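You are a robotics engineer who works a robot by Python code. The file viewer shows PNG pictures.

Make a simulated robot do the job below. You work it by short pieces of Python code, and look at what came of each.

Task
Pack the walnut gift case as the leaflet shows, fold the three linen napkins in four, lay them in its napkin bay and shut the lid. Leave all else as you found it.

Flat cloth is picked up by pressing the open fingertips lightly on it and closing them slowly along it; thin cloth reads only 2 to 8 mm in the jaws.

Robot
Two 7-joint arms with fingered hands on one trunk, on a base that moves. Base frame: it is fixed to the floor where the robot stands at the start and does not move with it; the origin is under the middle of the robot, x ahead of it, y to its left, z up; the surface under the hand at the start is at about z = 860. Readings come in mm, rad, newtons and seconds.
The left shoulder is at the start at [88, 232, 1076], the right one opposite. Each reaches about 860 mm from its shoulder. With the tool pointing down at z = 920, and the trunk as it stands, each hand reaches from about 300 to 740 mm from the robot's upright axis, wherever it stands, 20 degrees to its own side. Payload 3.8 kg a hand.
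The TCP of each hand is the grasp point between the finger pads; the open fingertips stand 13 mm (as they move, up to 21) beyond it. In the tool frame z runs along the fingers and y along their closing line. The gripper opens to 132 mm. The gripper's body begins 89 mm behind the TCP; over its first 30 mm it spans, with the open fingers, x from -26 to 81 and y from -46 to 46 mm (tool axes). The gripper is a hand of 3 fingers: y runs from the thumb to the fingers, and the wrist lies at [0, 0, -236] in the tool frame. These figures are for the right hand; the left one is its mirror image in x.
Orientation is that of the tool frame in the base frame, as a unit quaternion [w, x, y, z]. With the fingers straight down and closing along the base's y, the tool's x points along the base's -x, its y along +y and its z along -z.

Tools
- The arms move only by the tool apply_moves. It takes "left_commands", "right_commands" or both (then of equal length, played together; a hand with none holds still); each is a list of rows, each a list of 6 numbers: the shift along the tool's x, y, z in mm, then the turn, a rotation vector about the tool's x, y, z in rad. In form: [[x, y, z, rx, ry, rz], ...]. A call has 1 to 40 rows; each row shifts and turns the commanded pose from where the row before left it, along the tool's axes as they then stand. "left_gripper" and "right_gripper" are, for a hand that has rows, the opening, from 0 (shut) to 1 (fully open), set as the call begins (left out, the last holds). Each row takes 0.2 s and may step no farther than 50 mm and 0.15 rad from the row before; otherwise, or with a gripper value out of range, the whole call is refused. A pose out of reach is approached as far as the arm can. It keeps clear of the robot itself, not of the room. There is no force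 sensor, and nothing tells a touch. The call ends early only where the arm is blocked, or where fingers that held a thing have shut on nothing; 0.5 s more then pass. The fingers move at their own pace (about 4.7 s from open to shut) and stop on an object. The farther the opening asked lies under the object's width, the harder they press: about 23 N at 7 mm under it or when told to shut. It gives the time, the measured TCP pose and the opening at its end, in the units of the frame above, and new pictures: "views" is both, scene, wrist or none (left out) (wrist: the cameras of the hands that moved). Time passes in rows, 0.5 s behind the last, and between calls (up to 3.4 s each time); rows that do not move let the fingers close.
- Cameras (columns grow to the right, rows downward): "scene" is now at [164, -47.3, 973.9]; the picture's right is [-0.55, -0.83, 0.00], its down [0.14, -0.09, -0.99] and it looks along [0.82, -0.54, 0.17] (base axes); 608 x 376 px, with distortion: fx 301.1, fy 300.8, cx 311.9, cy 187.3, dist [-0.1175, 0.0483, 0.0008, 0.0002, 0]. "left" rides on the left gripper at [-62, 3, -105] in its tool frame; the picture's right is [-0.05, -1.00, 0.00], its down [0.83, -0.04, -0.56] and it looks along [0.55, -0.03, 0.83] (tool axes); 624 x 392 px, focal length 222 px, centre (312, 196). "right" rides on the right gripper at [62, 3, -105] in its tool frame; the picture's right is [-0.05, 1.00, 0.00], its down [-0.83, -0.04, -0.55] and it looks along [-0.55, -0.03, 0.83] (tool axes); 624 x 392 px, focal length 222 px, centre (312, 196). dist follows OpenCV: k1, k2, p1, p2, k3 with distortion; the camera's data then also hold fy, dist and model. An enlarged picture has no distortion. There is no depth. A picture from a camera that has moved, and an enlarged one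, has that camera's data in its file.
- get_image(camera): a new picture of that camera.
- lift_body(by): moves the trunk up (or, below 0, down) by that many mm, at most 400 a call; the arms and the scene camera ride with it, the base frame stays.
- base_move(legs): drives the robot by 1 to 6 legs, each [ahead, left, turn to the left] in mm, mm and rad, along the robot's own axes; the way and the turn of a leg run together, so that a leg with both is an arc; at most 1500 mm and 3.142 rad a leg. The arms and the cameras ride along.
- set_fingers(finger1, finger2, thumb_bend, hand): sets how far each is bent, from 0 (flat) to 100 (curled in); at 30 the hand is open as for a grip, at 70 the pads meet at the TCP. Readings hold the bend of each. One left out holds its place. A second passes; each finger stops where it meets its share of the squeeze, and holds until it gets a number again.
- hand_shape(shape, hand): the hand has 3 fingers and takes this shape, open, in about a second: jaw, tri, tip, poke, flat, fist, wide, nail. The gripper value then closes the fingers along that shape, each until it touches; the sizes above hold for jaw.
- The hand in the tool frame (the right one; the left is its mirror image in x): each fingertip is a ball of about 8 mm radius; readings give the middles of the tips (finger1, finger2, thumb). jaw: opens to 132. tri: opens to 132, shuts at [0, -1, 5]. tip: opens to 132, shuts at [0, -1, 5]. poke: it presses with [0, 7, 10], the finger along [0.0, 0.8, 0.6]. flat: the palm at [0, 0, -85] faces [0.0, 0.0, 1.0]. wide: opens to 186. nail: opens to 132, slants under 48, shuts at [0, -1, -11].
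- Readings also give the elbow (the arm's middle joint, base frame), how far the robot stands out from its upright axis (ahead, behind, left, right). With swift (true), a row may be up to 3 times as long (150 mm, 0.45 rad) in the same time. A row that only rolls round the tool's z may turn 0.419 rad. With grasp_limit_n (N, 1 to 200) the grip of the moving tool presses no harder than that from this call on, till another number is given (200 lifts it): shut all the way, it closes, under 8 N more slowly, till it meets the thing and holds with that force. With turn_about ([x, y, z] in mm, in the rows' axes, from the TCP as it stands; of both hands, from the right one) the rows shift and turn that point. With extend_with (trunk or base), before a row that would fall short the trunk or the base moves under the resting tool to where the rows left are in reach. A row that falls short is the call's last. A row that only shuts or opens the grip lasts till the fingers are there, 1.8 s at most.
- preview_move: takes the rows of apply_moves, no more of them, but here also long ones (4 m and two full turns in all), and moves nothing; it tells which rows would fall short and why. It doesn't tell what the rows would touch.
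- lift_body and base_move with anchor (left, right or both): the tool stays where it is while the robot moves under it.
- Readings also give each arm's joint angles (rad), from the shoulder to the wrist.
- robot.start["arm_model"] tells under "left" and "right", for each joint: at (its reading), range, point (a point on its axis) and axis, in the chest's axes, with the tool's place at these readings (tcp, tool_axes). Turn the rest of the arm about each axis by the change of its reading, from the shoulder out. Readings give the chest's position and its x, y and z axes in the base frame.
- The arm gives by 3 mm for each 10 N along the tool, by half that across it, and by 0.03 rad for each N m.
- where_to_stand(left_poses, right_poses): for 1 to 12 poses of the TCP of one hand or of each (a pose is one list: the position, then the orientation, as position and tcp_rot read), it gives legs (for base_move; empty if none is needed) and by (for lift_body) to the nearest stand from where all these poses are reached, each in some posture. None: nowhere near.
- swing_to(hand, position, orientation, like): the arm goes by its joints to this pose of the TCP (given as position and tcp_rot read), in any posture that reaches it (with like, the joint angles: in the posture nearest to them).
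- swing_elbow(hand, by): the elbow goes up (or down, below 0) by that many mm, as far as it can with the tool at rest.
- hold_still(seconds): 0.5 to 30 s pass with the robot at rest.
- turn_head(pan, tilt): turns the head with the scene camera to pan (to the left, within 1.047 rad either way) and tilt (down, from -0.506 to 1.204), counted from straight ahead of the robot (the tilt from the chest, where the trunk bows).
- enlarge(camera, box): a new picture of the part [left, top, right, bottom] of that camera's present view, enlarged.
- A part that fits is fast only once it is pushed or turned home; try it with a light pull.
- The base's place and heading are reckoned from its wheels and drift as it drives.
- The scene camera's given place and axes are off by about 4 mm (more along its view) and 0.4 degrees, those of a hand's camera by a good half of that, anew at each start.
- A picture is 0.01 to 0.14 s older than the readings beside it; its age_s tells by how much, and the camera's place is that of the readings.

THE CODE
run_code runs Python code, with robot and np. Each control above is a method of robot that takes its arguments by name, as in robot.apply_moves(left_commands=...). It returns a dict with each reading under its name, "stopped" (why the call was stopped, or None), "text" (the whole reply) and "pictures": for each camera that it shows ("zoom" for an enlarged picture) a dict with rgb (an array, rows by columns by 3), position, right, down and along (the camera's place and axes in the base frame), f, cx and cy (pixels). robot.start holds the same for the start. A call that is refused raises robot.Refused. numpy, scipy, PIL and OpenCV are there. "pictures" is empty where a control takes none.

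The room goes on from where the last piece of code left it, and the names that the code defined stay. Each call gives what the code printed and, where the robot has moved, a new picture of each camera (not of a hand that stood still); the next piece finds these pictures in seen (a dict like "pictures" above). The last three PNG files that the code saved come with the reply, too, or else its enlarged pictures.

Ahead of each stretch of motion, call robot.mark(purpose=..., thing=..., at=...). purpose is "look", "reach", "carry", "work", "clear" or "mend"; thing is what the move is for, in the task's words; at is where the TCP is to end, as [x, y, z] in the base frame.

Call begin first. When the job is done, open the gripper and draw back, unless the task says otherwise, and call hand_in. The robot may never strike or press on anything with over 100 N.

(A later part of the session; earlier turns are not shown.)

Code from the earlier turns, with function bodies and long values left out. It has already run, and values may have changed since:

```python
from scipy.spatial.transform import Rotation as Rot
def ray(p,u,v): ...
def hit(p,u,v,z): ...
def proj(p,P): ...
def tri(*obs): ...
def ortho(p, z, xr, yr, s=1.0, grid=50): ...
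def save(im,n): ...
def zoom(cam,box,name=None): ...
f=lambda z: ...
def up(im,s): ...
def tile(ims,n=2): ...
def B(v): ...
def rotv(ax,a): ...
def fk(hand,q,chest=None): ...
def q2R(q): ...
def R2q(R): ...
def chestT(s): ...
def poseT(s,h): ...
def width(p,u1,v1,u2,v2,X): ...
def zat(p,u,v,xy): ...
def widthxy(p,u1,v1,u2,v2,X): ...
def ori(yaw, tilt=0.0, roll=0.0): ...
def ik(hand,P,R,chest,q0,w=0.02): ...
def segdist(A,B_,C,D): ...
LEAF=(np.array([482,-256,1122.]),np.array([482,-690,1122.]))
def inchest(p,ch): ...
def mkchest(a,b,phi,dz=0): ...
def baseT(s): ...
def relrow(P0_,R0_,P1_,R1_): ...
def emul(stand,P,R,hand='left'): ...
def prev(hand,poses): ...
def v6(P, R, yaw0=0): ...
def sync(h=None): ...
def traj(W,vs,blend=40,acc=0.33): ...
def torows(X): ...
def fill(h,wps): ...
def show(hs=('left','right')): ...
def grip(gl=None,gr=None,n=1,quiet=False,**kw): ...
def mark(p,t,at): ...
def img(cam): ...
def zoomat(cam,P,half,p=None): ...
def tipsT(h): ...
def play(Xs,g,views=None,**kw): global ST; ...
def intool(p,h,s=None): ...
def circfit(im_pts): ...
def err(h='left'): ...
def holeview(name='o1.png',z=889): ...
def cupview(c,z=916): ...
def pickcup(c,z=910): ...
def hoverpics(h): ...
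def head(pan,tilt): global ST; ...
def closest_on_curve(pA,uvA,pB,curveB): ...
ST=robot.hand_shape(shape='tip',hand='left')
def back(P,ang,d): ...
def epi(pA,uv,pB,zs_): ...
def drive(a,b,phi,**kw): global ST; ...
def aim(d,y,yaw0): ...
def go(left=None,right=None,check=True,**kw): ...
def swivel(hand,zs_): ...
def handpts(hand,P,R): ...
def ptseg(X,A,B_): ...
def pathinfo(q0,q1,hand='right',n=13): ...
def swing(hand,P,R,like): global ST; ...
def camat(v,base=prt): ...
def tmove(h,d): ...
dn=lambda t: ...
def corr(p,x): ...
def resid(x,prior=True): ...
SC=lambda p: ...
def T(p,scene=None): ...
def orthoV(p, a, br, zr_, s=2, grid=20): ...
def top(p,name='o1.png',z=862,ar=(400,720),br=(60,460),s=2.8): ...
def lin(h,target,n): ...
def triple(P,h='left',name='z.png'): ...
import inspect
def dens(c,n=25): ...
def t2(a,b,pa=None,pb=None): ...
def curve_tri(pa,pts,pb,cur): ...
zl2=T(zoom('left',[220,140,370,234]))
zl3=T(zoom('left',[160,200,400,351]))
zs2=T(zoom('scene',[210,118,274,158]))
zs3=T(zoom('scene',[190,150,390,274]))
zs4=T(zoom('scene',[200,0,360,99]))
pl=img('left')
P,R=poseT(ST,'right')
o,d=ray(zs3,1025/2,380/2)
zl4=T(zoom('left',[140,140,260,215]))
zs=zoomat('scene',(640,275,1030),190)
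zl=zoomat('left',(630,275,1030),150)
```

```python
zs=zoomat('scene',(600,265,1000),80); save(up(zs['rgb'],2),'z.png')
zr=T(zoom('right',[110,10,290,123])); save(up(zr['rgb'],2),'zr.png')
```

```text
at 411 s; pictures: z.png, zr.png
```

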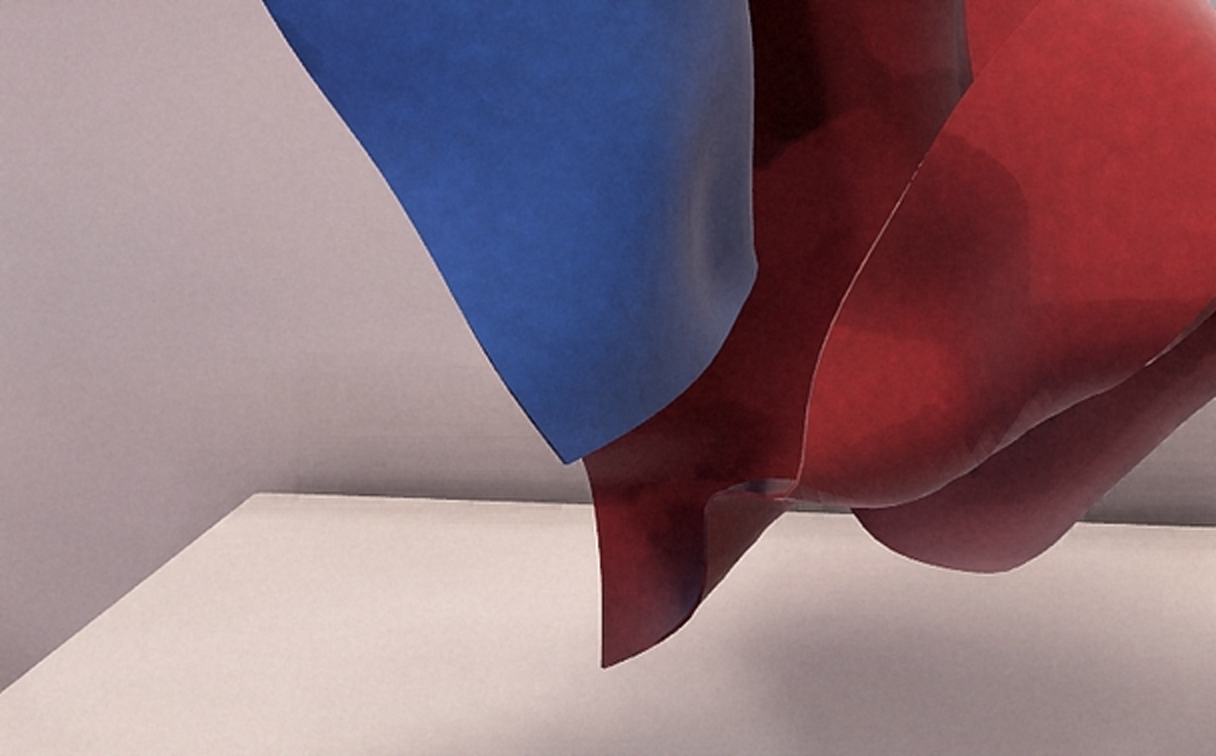

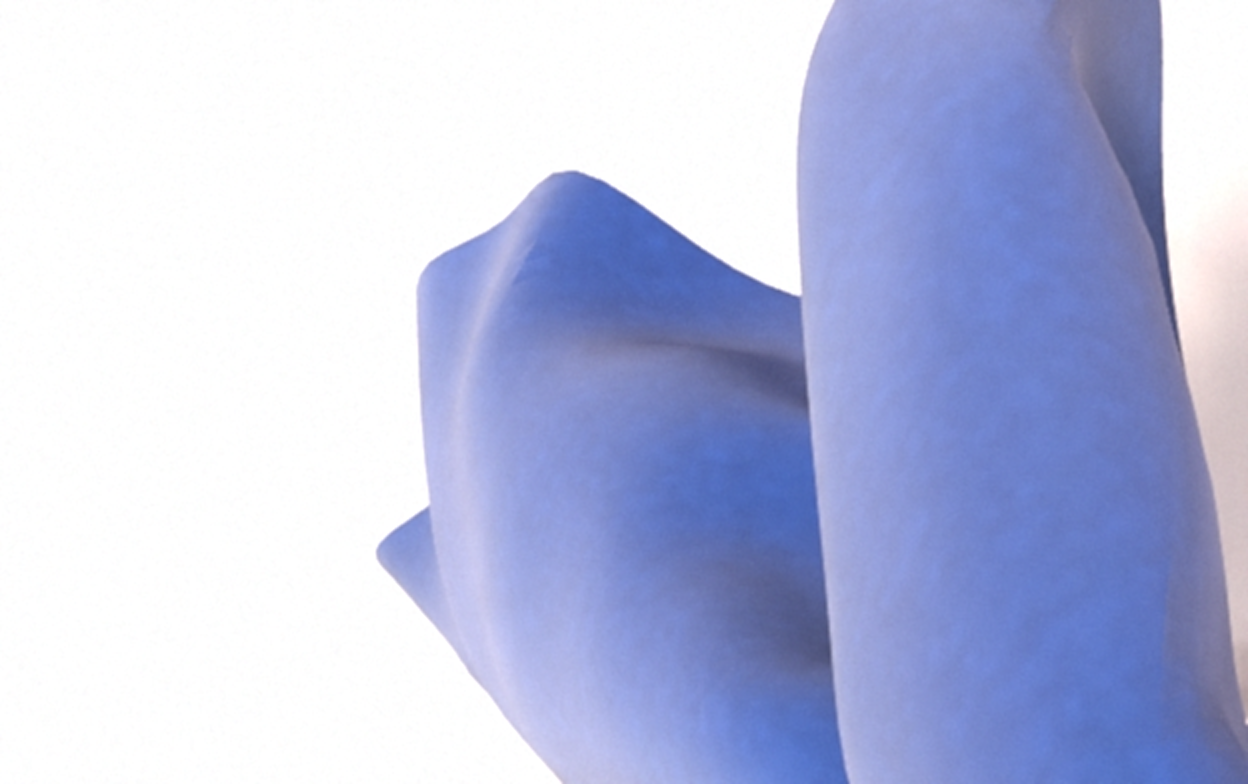

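```python
P,R=poseT(ST,'right'); pl=img('left')
print(t2((757,268),(377,552),zs,zr), t2((565,463),(377,552),zs,zr))
o,d=ray(zs,565/2,463/2)
for t in range(240,360,15):
    X=o+d*t; print(t,X,round(np.linalg.norm(X-P)),proj(pl,X),proj(zr,X)*2)
zl=T(zoom('left',[200,140,360,240])); save(up(np.clip((zl['rgb']/255.)**0.7*255,0,255).astype(np.uint8),2),'zl.png')
```

```text
(array([ 560.59,  253.1 , 1022.37]), [14.2, 14.2]) (array([ 556.06,  261.88, 1004.03]), [2.6, 2.6])
240 [ 556.65  259.32 1004.38] 254 [215.65 181.8 ] [386.03 585.88]
255 [570.24 263.65 999.72] 253 [228.68 179.81] [481.39 579.02]
270 [583.82 267.98 995.06] 253 [241.09 177.91] [571.14 572.57]
285 [597.41 272.3  990.4 ] 255 [252.92 176.1 ] [655.74 566.49]
300 [610.99 276.63 985.74] 257 [264.23 174.37] [735.64 560.74]
315 [624.58 280.95 981.08] 260 [275.03 172.72] [811.2  555.31]
330 [638.17 285.28 976.42] 264 [285.37 171.13] [882.78 550.16]
345 [651.75 289.6  971.76] 268 [295.27 169.62] [950.68 545.28]
at 411 s; pictures: zl.png
```

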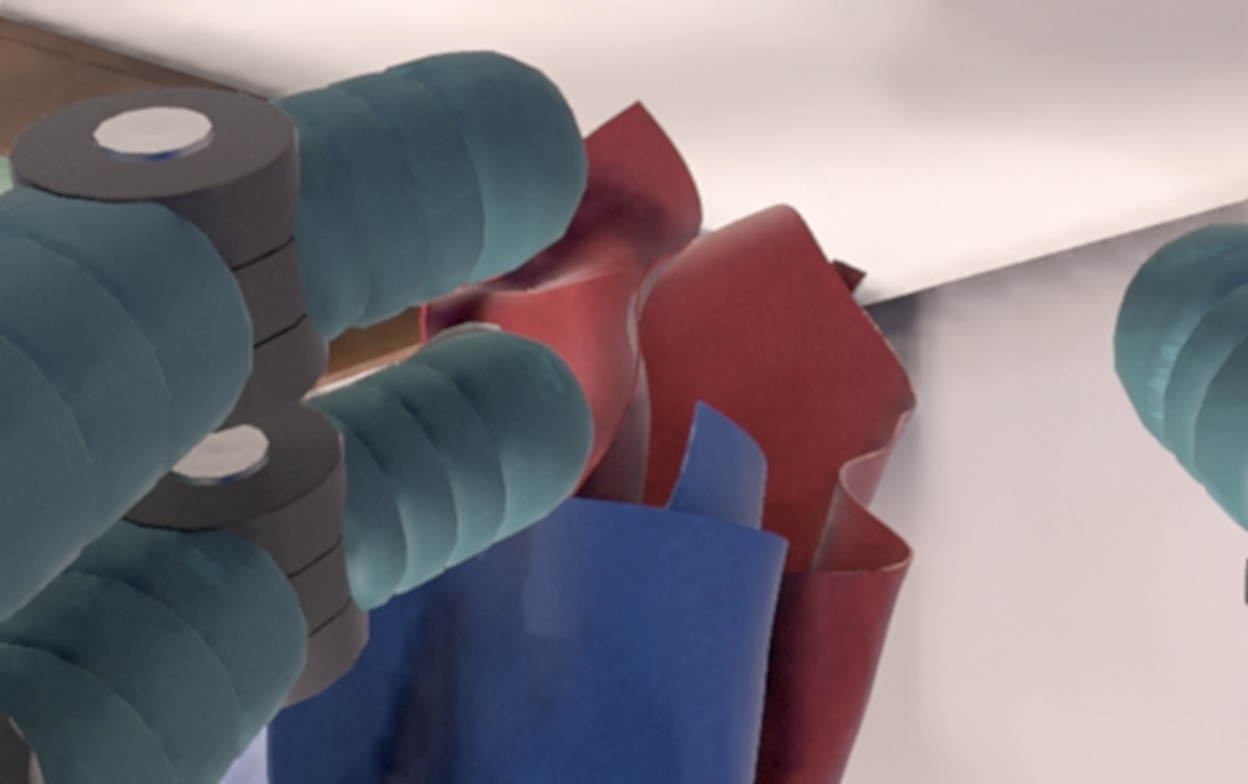

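```python
A=(95,75,0)
go(left=[(545,385,1035,112,60,0),back((557,264,1015),A,62)],v=24,blend=30,views='both')
zs=zoomat('scene',(560,275,1015),90); save(up(zs['rgb'],2),'z.png')
zl=zoomat('left',(560,262,1020),120); save(up(np.clip((zl['rgb']/255.)**0.8*255,0,255).astype(np.uint8),2),'zl.png')
```

```text
left at [ 550.9  324.1 1030.6   96.    74.7   -0.8] err [-0.9  0.4 -0.4  1.  -0.3 -0.8] w 38.5 q [ 1.38  1.51 -1.59  1.95  0.11  0.73 -0.4 ] elbow [ 311.  704. 1227.] tips [[-12.0, 26.8, 4.5], [11.8, 27.9, 6.1], [-0.5, -28.2, 4.0]]
t 413.9 stopped None chest [ 131.  177. 1179.]
at 414 s; pictures: scene, left, z.png, zl.png
```

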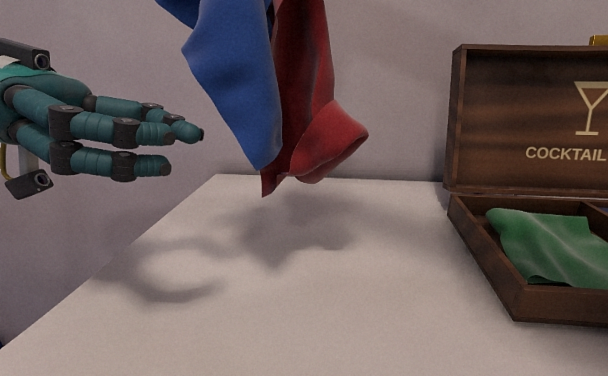

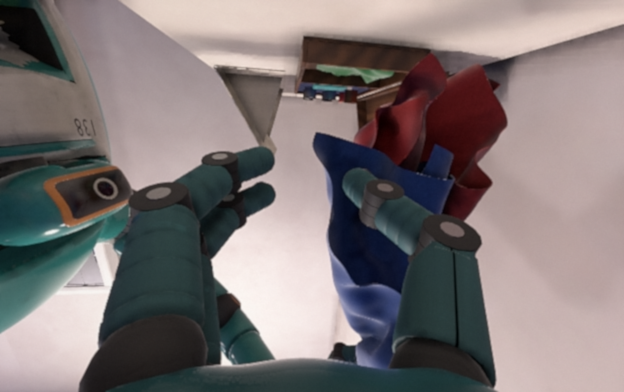

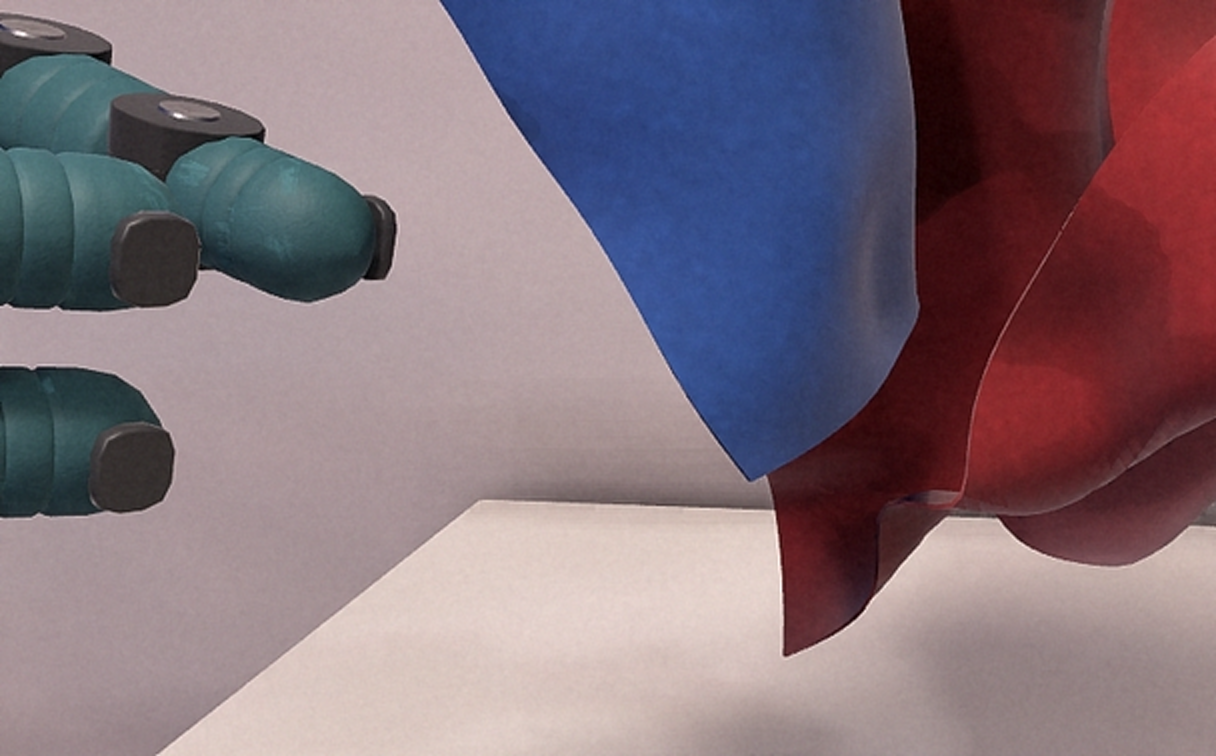

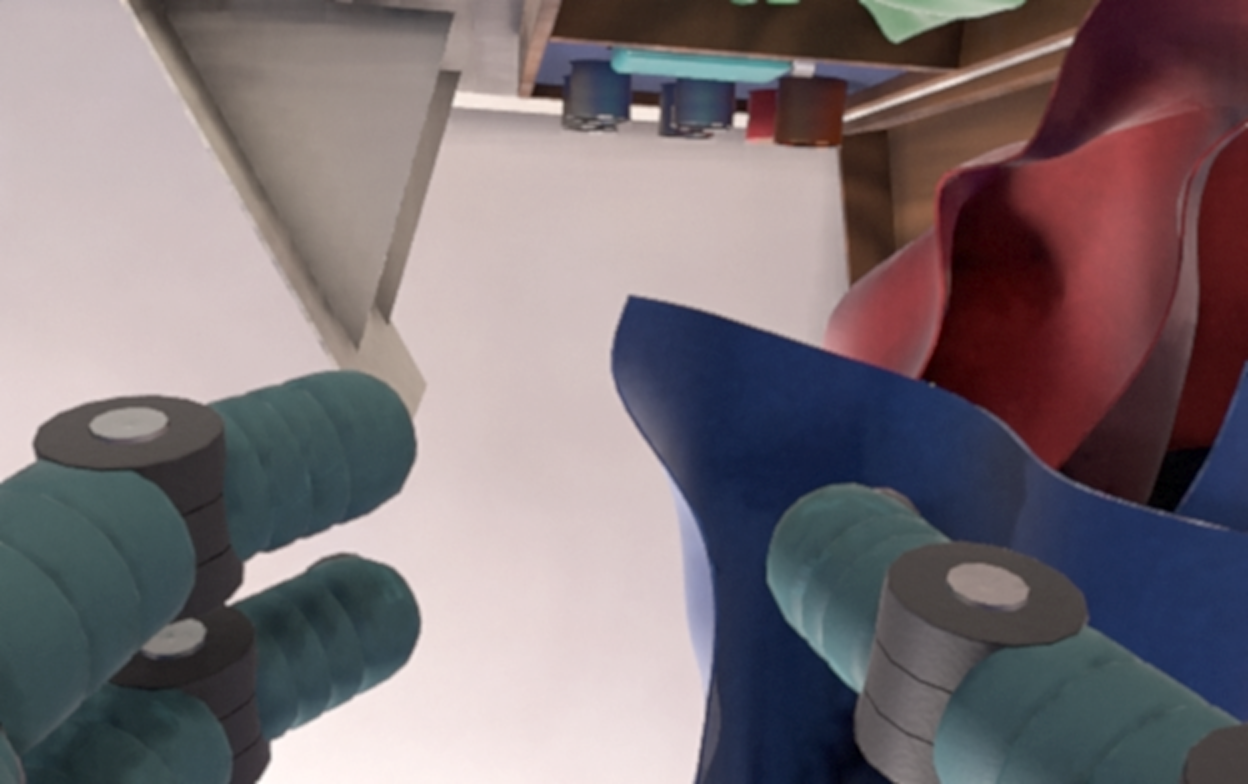

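```python
print(t2((750,481),(630,296),zs,zl))
print('hem1'); h1=curve_tri(zs,[(710,428),(675,372),(625,285),(565,187),(500,98)],zl,[(630,296),(615,335),(613,370),(630,415),(665,470),(695,520),(708,570),(714,650),(705,720),(697,784)])
print('hem2'); h2=curve_tri(zs,[(800,455),(850,420),(890,372),(917,315)],zl,[(630,296),(700,312),(780,336),(850,358),(930,383),(985,410),(1040,460),(1100,492),(1180,520),(1248,533)])
```

```text
(array([ 560.1 ,  260.57, 1004.39]), [1.1, 1.1])
hem1
(710, 428) [ 558.  264. 1011.] 0.0
(675, 372) [ 558.  268. 1017.] 0.0
(625, 285) [ 563.  275. 1027.] 0.0
(565, 187) [ 569.  284. 1037.] 0.0
(500, 98) [ 571.  291. 1048.] 0.0
hem2
(800, 455) [ 562.  255. 1006.] 0.1
(850, 420) [ 572.  251. 1008.] 0.0
(890, 372) [ 585.  248. 1010.] 0.1
(917, 315) [ 600.  248. 1014.] 0.0
at 414 s; pictures: none, as the robot has not moved
```

```python
S_=np.array([560.1,260.6,1004.4]); bis=np.array([0.72,0.09,0.69]); nrm=np.array([0.47,0.67,-0.57])
zd=np.array([np.cos(np.radians(-55)),np.sin(np.radians(-55)),-0.15]); zd/=np.linalg.norm(zd)
A=aim(zd,-np.array([0.6,0.62,-0.42]),110); print(A)
G=S_+18*bis-5*zd
go(left=[back(G,A,35),tuple(G)+A],v=[12,9],blend=12,views='both')
zs=zoomat('scene',(565,265,1015),70); zl=zoomat('left',G,120)
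save(tile([zs['rgb'],zl['rgb']]),'z.png')
```

```text
(np.float64(199.04872266170833), np.float64(61.37375177424619), np.float64(-71.96324596031403))
left at [ 569.8  266.9 1017.7  198.7   61.4  -71.5] err [-0.4  0.6  0.1 -0.3  0.   0.5] w 38.5 q [ 0.49  1.18 -0.63  2.31  0.72 -0.21 -0.7 ] elbow [ 261.  701. 1055.] tips [[-12.0, 26.8, 4.5], [11.8, 27.9, 6.1], [-0.5, -28.2, 4.0]]
t 426.5 stopped None chest [ 132.  177. 1179.]
at 427 s; pictures: scene, left, z.png
```

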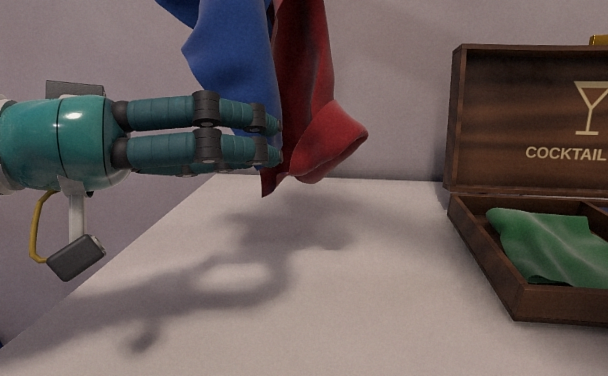

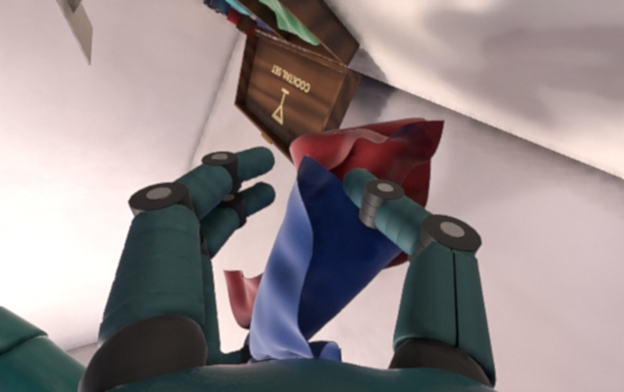

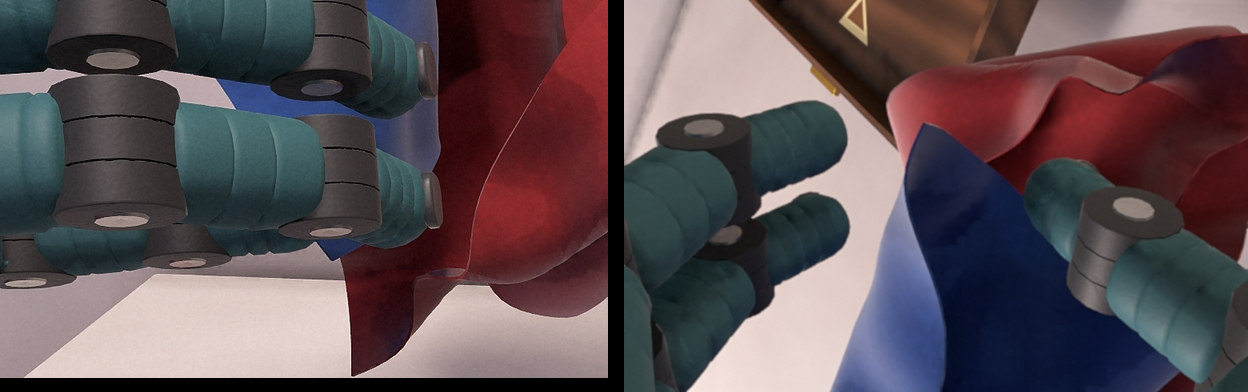

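```python
grip(gl=0,n=7,views='both')
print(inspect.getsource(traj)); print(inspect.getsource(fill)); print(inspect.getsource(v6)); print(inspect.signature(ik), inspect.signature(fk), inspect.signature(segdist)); print(LEAF)
zs=zoomat('scene',(565,265,1015),70); zl=zoomat('left',G,120)
save(tile([zs['rgb'],zl['rgb']]),'z.png')
```

```text
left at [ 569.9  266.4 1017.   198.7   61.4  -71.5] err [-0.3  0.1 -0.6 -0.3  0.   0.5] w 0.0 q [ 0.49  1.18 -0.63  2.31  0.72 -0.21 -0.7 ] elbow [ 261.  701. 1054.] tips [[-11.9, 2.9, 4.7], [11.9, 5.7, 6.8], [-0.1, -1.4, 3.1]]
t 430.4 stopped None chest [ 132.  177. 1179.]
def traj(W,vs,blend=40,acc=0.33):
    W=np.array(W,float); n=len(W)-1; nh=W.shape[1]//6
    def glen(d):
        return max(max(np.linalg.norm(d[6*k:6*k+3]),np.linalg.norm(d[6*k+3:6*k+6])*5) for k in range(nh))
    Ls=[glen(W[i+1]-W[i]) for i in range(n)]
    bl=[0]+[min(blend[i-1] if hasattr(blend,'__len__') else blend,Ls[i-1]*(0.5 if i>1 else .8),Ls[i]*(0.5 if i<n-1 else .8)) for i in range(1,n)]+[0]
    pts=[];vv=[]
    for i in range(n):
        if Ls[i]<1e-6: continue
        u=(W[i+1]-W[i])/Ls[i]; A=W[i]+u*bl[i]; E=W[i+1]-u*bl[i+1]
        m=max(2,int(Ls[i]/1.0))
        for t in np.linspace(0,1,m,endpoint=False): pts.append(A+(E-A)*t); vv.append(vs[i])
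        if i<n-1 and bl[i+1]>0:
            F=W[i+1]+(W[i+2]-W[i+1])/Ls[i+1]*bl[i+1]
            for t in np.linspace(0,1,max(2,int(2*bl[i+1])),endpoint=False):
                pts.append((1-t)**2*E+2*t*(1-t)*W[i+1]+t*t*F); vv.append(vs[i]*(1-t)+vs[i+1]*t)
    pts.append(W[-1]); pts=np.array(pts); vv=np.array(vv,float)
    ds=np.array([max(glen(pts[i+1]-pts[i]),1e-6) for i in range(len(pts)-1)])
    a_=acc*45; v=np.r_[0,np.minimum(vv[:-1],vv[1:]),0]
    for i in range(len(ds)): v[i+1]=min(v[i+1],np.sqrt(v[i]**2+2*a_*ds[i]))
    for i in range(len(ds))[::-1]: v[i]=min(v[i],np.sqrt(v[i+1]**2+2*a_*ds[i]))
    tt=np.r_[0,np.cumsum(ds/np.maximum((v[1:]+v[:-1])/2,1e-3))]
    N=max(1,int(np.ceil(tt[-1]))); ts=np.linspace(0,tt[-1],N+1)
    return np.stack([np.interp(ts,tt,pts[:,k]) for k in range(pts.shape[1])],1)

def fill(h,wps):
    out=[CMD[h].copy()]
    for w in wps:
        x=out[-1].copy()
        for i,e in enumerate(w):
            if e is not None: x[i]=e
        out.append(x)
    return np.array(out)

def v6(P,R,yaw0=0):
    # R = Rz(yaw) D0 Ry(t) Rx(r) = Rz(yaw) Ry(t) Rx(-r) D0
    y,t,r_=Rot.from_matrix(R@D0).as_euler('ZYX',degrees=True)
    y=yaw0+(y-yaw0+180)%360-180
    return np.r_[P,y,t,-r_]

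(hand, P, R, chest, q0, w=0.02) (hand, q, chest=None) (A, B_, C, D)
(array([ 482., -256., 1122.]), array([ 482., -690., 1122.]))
at 432 s; pictures: scene, left, z.png
```

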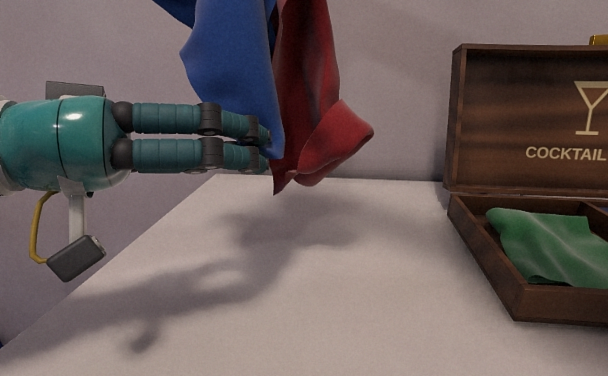

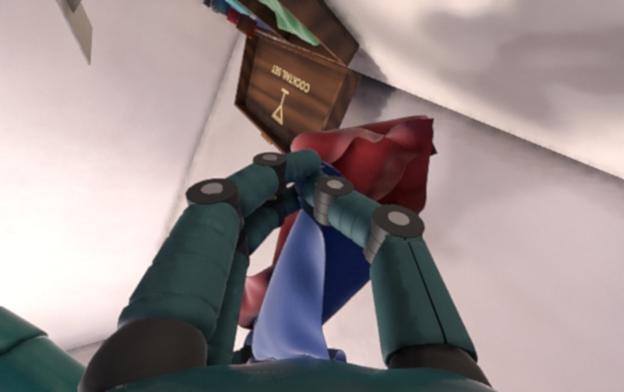

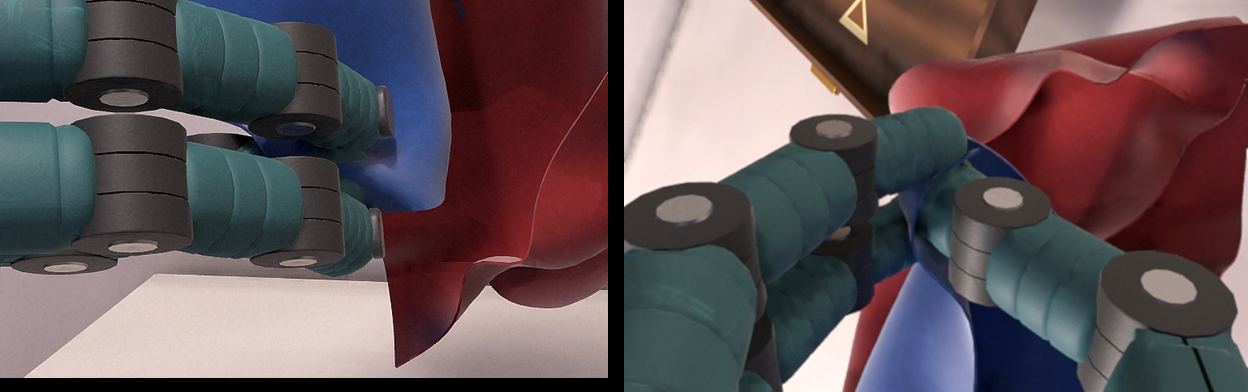

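```python
def gos(left=None,right=None,v=30,blend=40,gl=None,gr=None,views=None,dry=False,acc=0.33,quiet=False,check=True,**kw):
    """as go, but orientations are interpolated in a rotation-vector chart (no gimbal trouble)"""
    hs=[h for h,w in(('left',left),('right',right)) if w is not None]; Ws=[]; refs={}
    for h in hs:
        W=fill(h,dict(left=left,right=right)[h]); Rs=Rot.from_matrix([ori(*w[3:]) for w in W])
        ref=Rot.concatenate([Rs[0],Rs[len(W)//2],Rs[-1]]).mean(); refs[h]=(ref,W[-1,3])
        Ws.append(np.c_[W[:,:3],np.degrees((ref.inv()*Rs).as_rotvec())])
    W=np.concatenate(Ws,1); vs=v if hasattr(v,'__len__') else [v]*(len(W)-1)
    X=traj(W,vs,blend,acc); Xs={}
    for i,h in enumerate(hs):
        ref,y0=refs[h]
        Xs[h]=np.array([v6(x[6*i:6*i+3],(ref*Rot.from_rotvec(np.radians(x[6*i+3:6*i+6]))).as_matrix(),y0) for x in X])
    if check or dry:
        idx=np.unique(np.linspace(0,len(X)-1,min(len(X),41)).astype(int))
        t=robot.preview_move(**{h+'_commands':torows(Xs[h][idx]) for h in hs})['text'].split('fingertips')[0]
        if dry: print(len(X)-1,'rows:',t); return Xs
        if 'short' in t: raise RuntimeError('preview: '+t)
    play(Xs,dict(left=gl,right=gr),views,**kw)
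    if not quiet: show(hs)
mark('work','blue napkin',(590,320,1150))
gos(left=[(560,335,1085,135,45,-12),(590,320,1150,125,12,0)],right=[(700,190,1110,-68,0,-22),(655,192,968,-68,0,-22)],v=[22,22],blend=50,views='both')
zs=zoomat('scene',(640,250,980),190); save(up(zs['rgb'],2),'z.png')
save(up(img('right')['rgb'],2),'r.png'); save(up(img('left')['rgb'],2),'l.png')
```

```text
left at [ 589.5  319.6 1150.   124.9   11.9    0.1] err [-0.5 -0.4 -0.  -0.1 -0.1  0.1] w 0.0 q [ 1.96  1.16 -1.29  1.79  1.97 -1.52 -1.46] elbow [ 399.  604. 1324.] tips [[-12.2, 2.0, 3.6], [11.8, 6.7, 7.6], [-0.2, 1.5, 1.4]]
right at [656.  191.4 966.7 -68.5   0.1 -22.4] err [ 1.  -0.6 -1.3 -0.5  0.1 -0.4] w 0.0 q [ 2.34  0.51 -2.25  1.71  1.86 -0.54  1.09] elbow [ 446.  -31. 1380.] tips [[12.1, 3.8, 7.3], [-12.2, 2.0, 5.0], [0.2, -1.7, 3.5]]
t 436.8 stopped None chest [ 131.  178. 1179.]
at 438 s; pictures: scene, right, left, z.png, r.png, l.png
```

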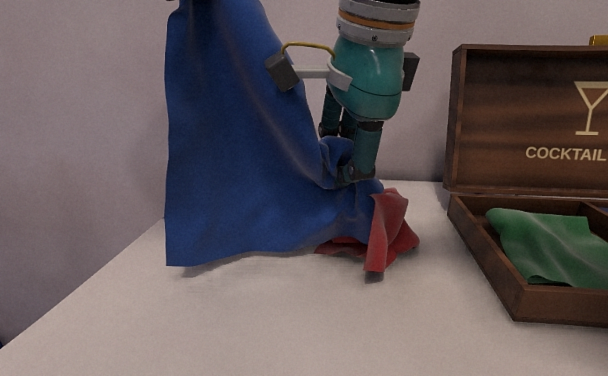

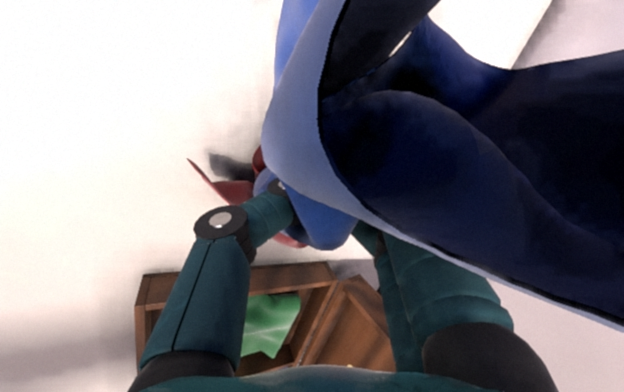

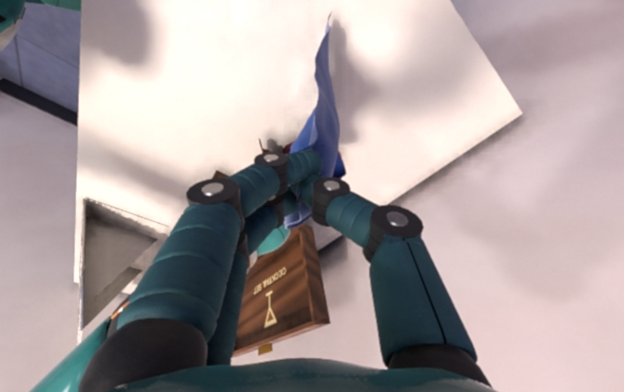

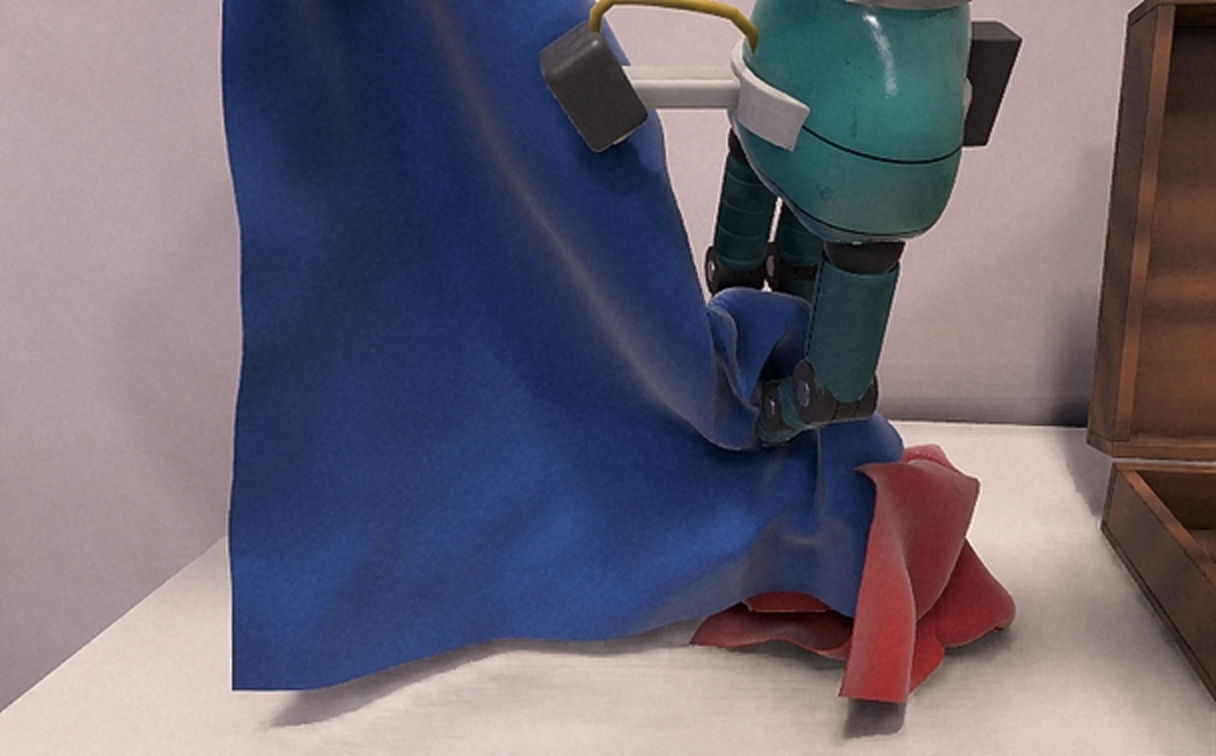

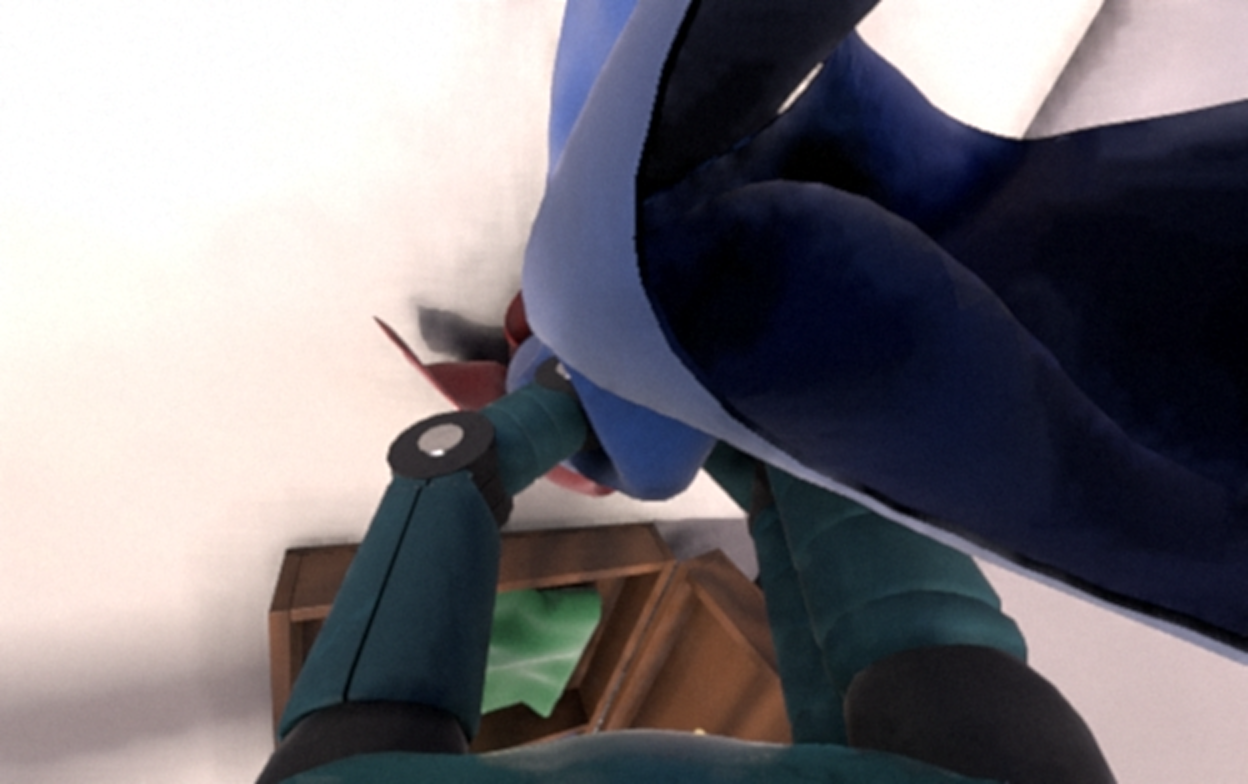

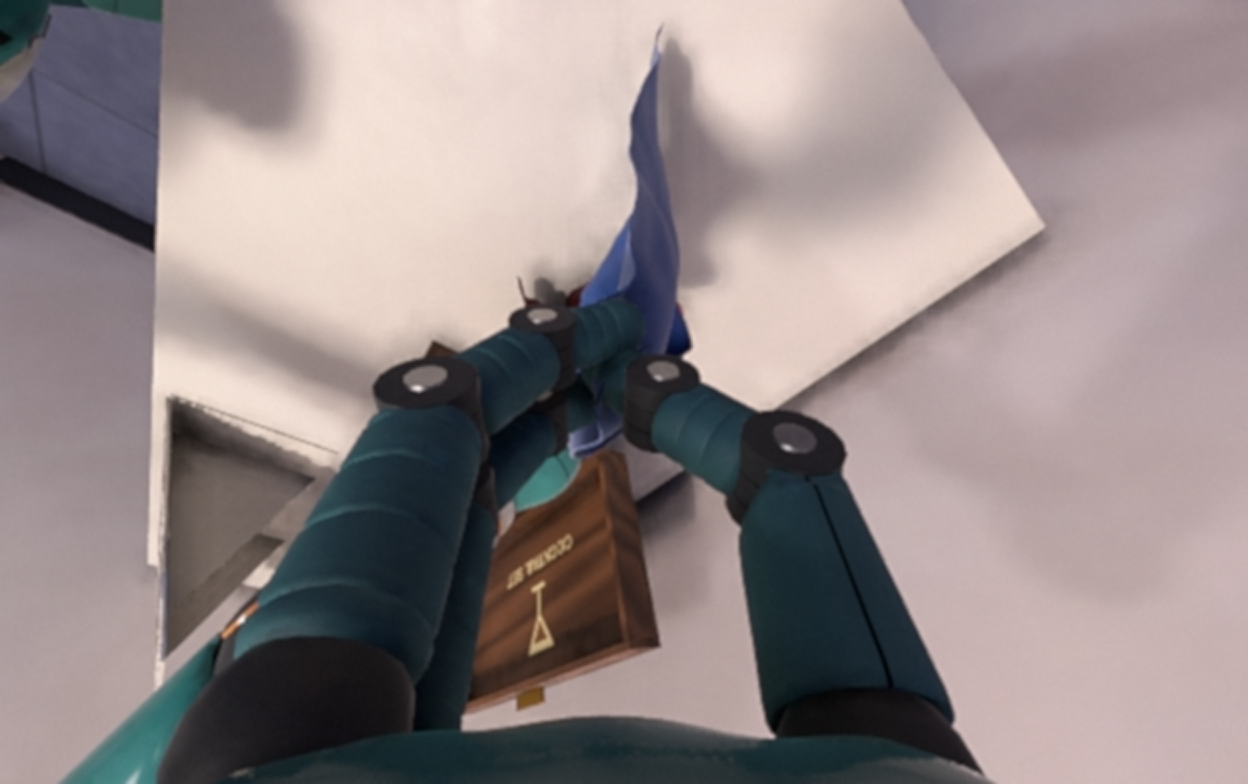

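```python
am=robot.start['arm_model']
for h in('left','right'):
    js=am[h]['joints'] if 'joints' in am[h] else am[h]
    print(h,[np.round(j['range'],2).tolist() for j in js] if isinstance(js,list) else js.keys())
print([l for l in ST['text'].split('\n') if 'allow' in l])
mark('clear','blue napkin',(600,100,1060))
grip(gr=50,n=8)
```

```text
left dict_keys(['at', 'range', 'point', 'axis', 'slides', 'tcp', 'tool_axes'])
right dict_keys(['at', 'range', 'point', 'axis', 'slides', 'tcp', 'tool_axes'])
["left joints allow a turn about the tool's z of: [1.571, -4.887]", "right joints allow a turn about the tool's z of: [2.443, -4.014]"]
right at [656.2 191.2 967.  -68.5   0.2 -22.3] err [ 1.2 -0.8 -1.  -0.5  0.2 -0.3] w 50.0 q [ 2.34  0.51 -2.25  1.71  1.87 -0.54  1.09] elbow [ 446.  -31. 1380.] tips [[11.8, 33.3, 4.6], [-11.7, 33.4, 4.4], [0.5, -34.0, 3.4]]
t 440.0 stopped None chest [ 131.  177. 1179.]
at 440 s; pictures: scene, right
```

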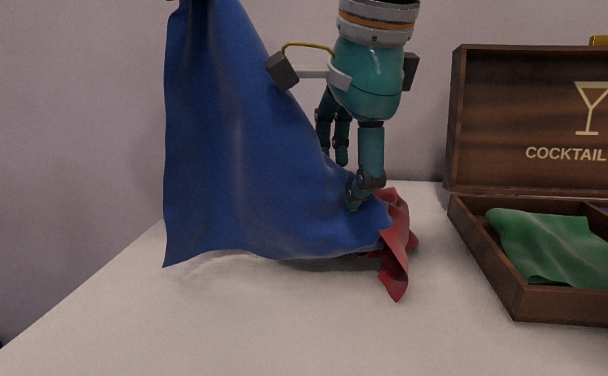

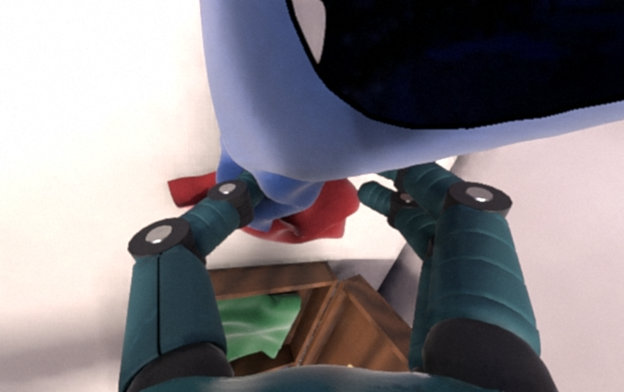

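```python
gos(left=[(590,325,1165,125,14,0),(595,330,1235,125,28,0)],right=[(630,165,1015,-60,0,-25),(570,110,1065,10,-30,-15)],v=[20,30],blend=30,dry=True)
save(up(img('scene')['rgb'],2),'s.png')
```

```text
17 rows: every row is in reach
left 
at 441 s; pictures: scene, s.png
```

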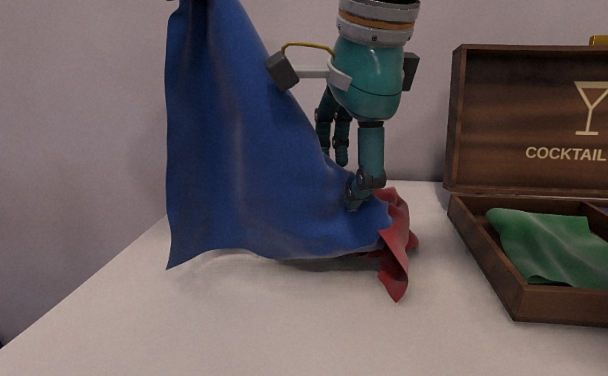

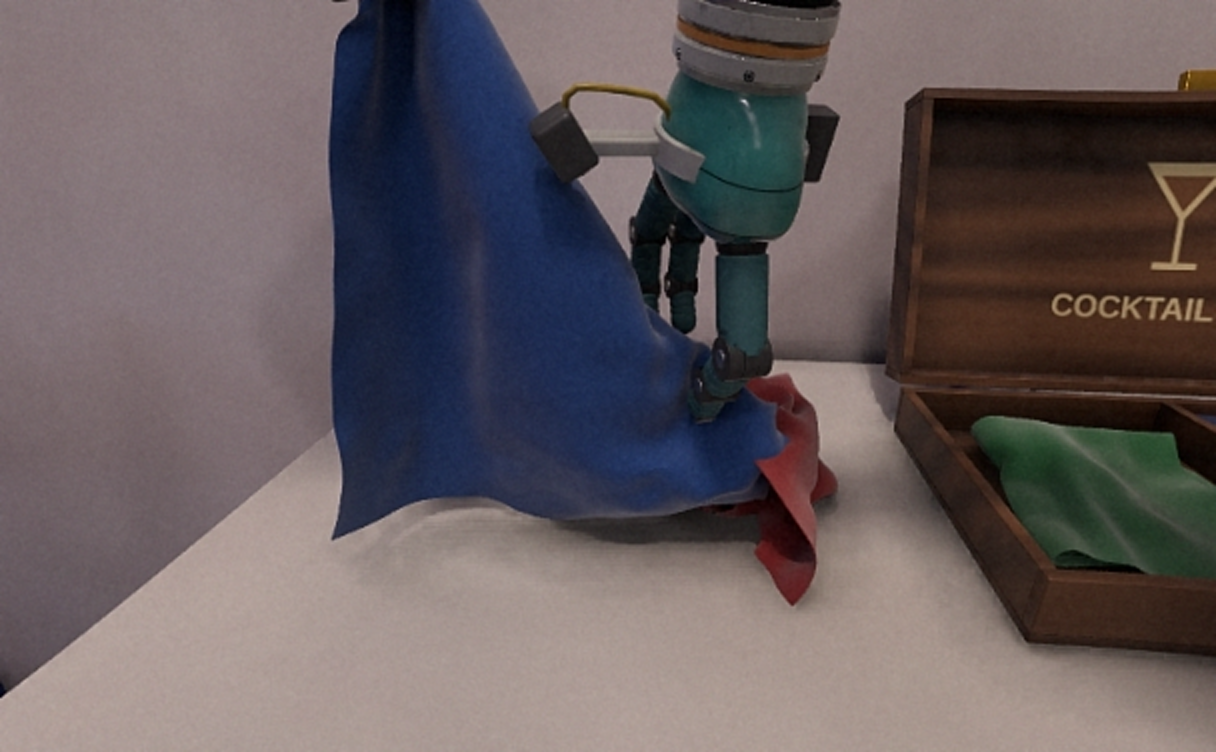

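```python
gos(left=[(592,325,1165,122,14,0),(610,330,1235,110,24,4)],right=[(640,150,1005,-60,0,-25),(600,90,1075,20,-35,-20)],v=[20,30],blend=30,gr=38,views='both')
zs=zoomat('scene',(640,270,1000),190); save(up(zs['rgb'],2),'z.png')
save(up(img('right')['rgb'],2),'r.png'); save(up(img('left')['rgb'],2),'l.png')
```

```text
left at [ 609.6  329.8 1235.3  110.1   23.8    3.8] err [-0.4 -0.2  0.3  0.1 -0.2 -0.2] w 0.0 q [ 1.98  1.24 -1.17  1.64  2.07 -1.51 -1.83] elbow [ 379.  620. 1334.] tips [[-12.2, 2.0, 3.6], [11.8, 6.7, 7.6], [0.2, 1.0, 2.2]]
right at [ 600.    89.5 1074.    19.7  -35.1  -20.2] err [ 0.  -0.5 -1.  -0.3 -0.1 -0.2] w 37.7 q [ 2.32  1.29 -2.1   2.18  1.69 -0.44 -0.72] elbow [ 359. -260. 1376.] tips [[12.1, 27.4, 5.2], [-11.9, 26.6, 5.3], [0.4, -29.6, 3.6]]
t 445.2 stopped None chest [ 131.  177. 1180.]
at 447 s; pictures: scene, right, left, z.png, r.png, l.png
```

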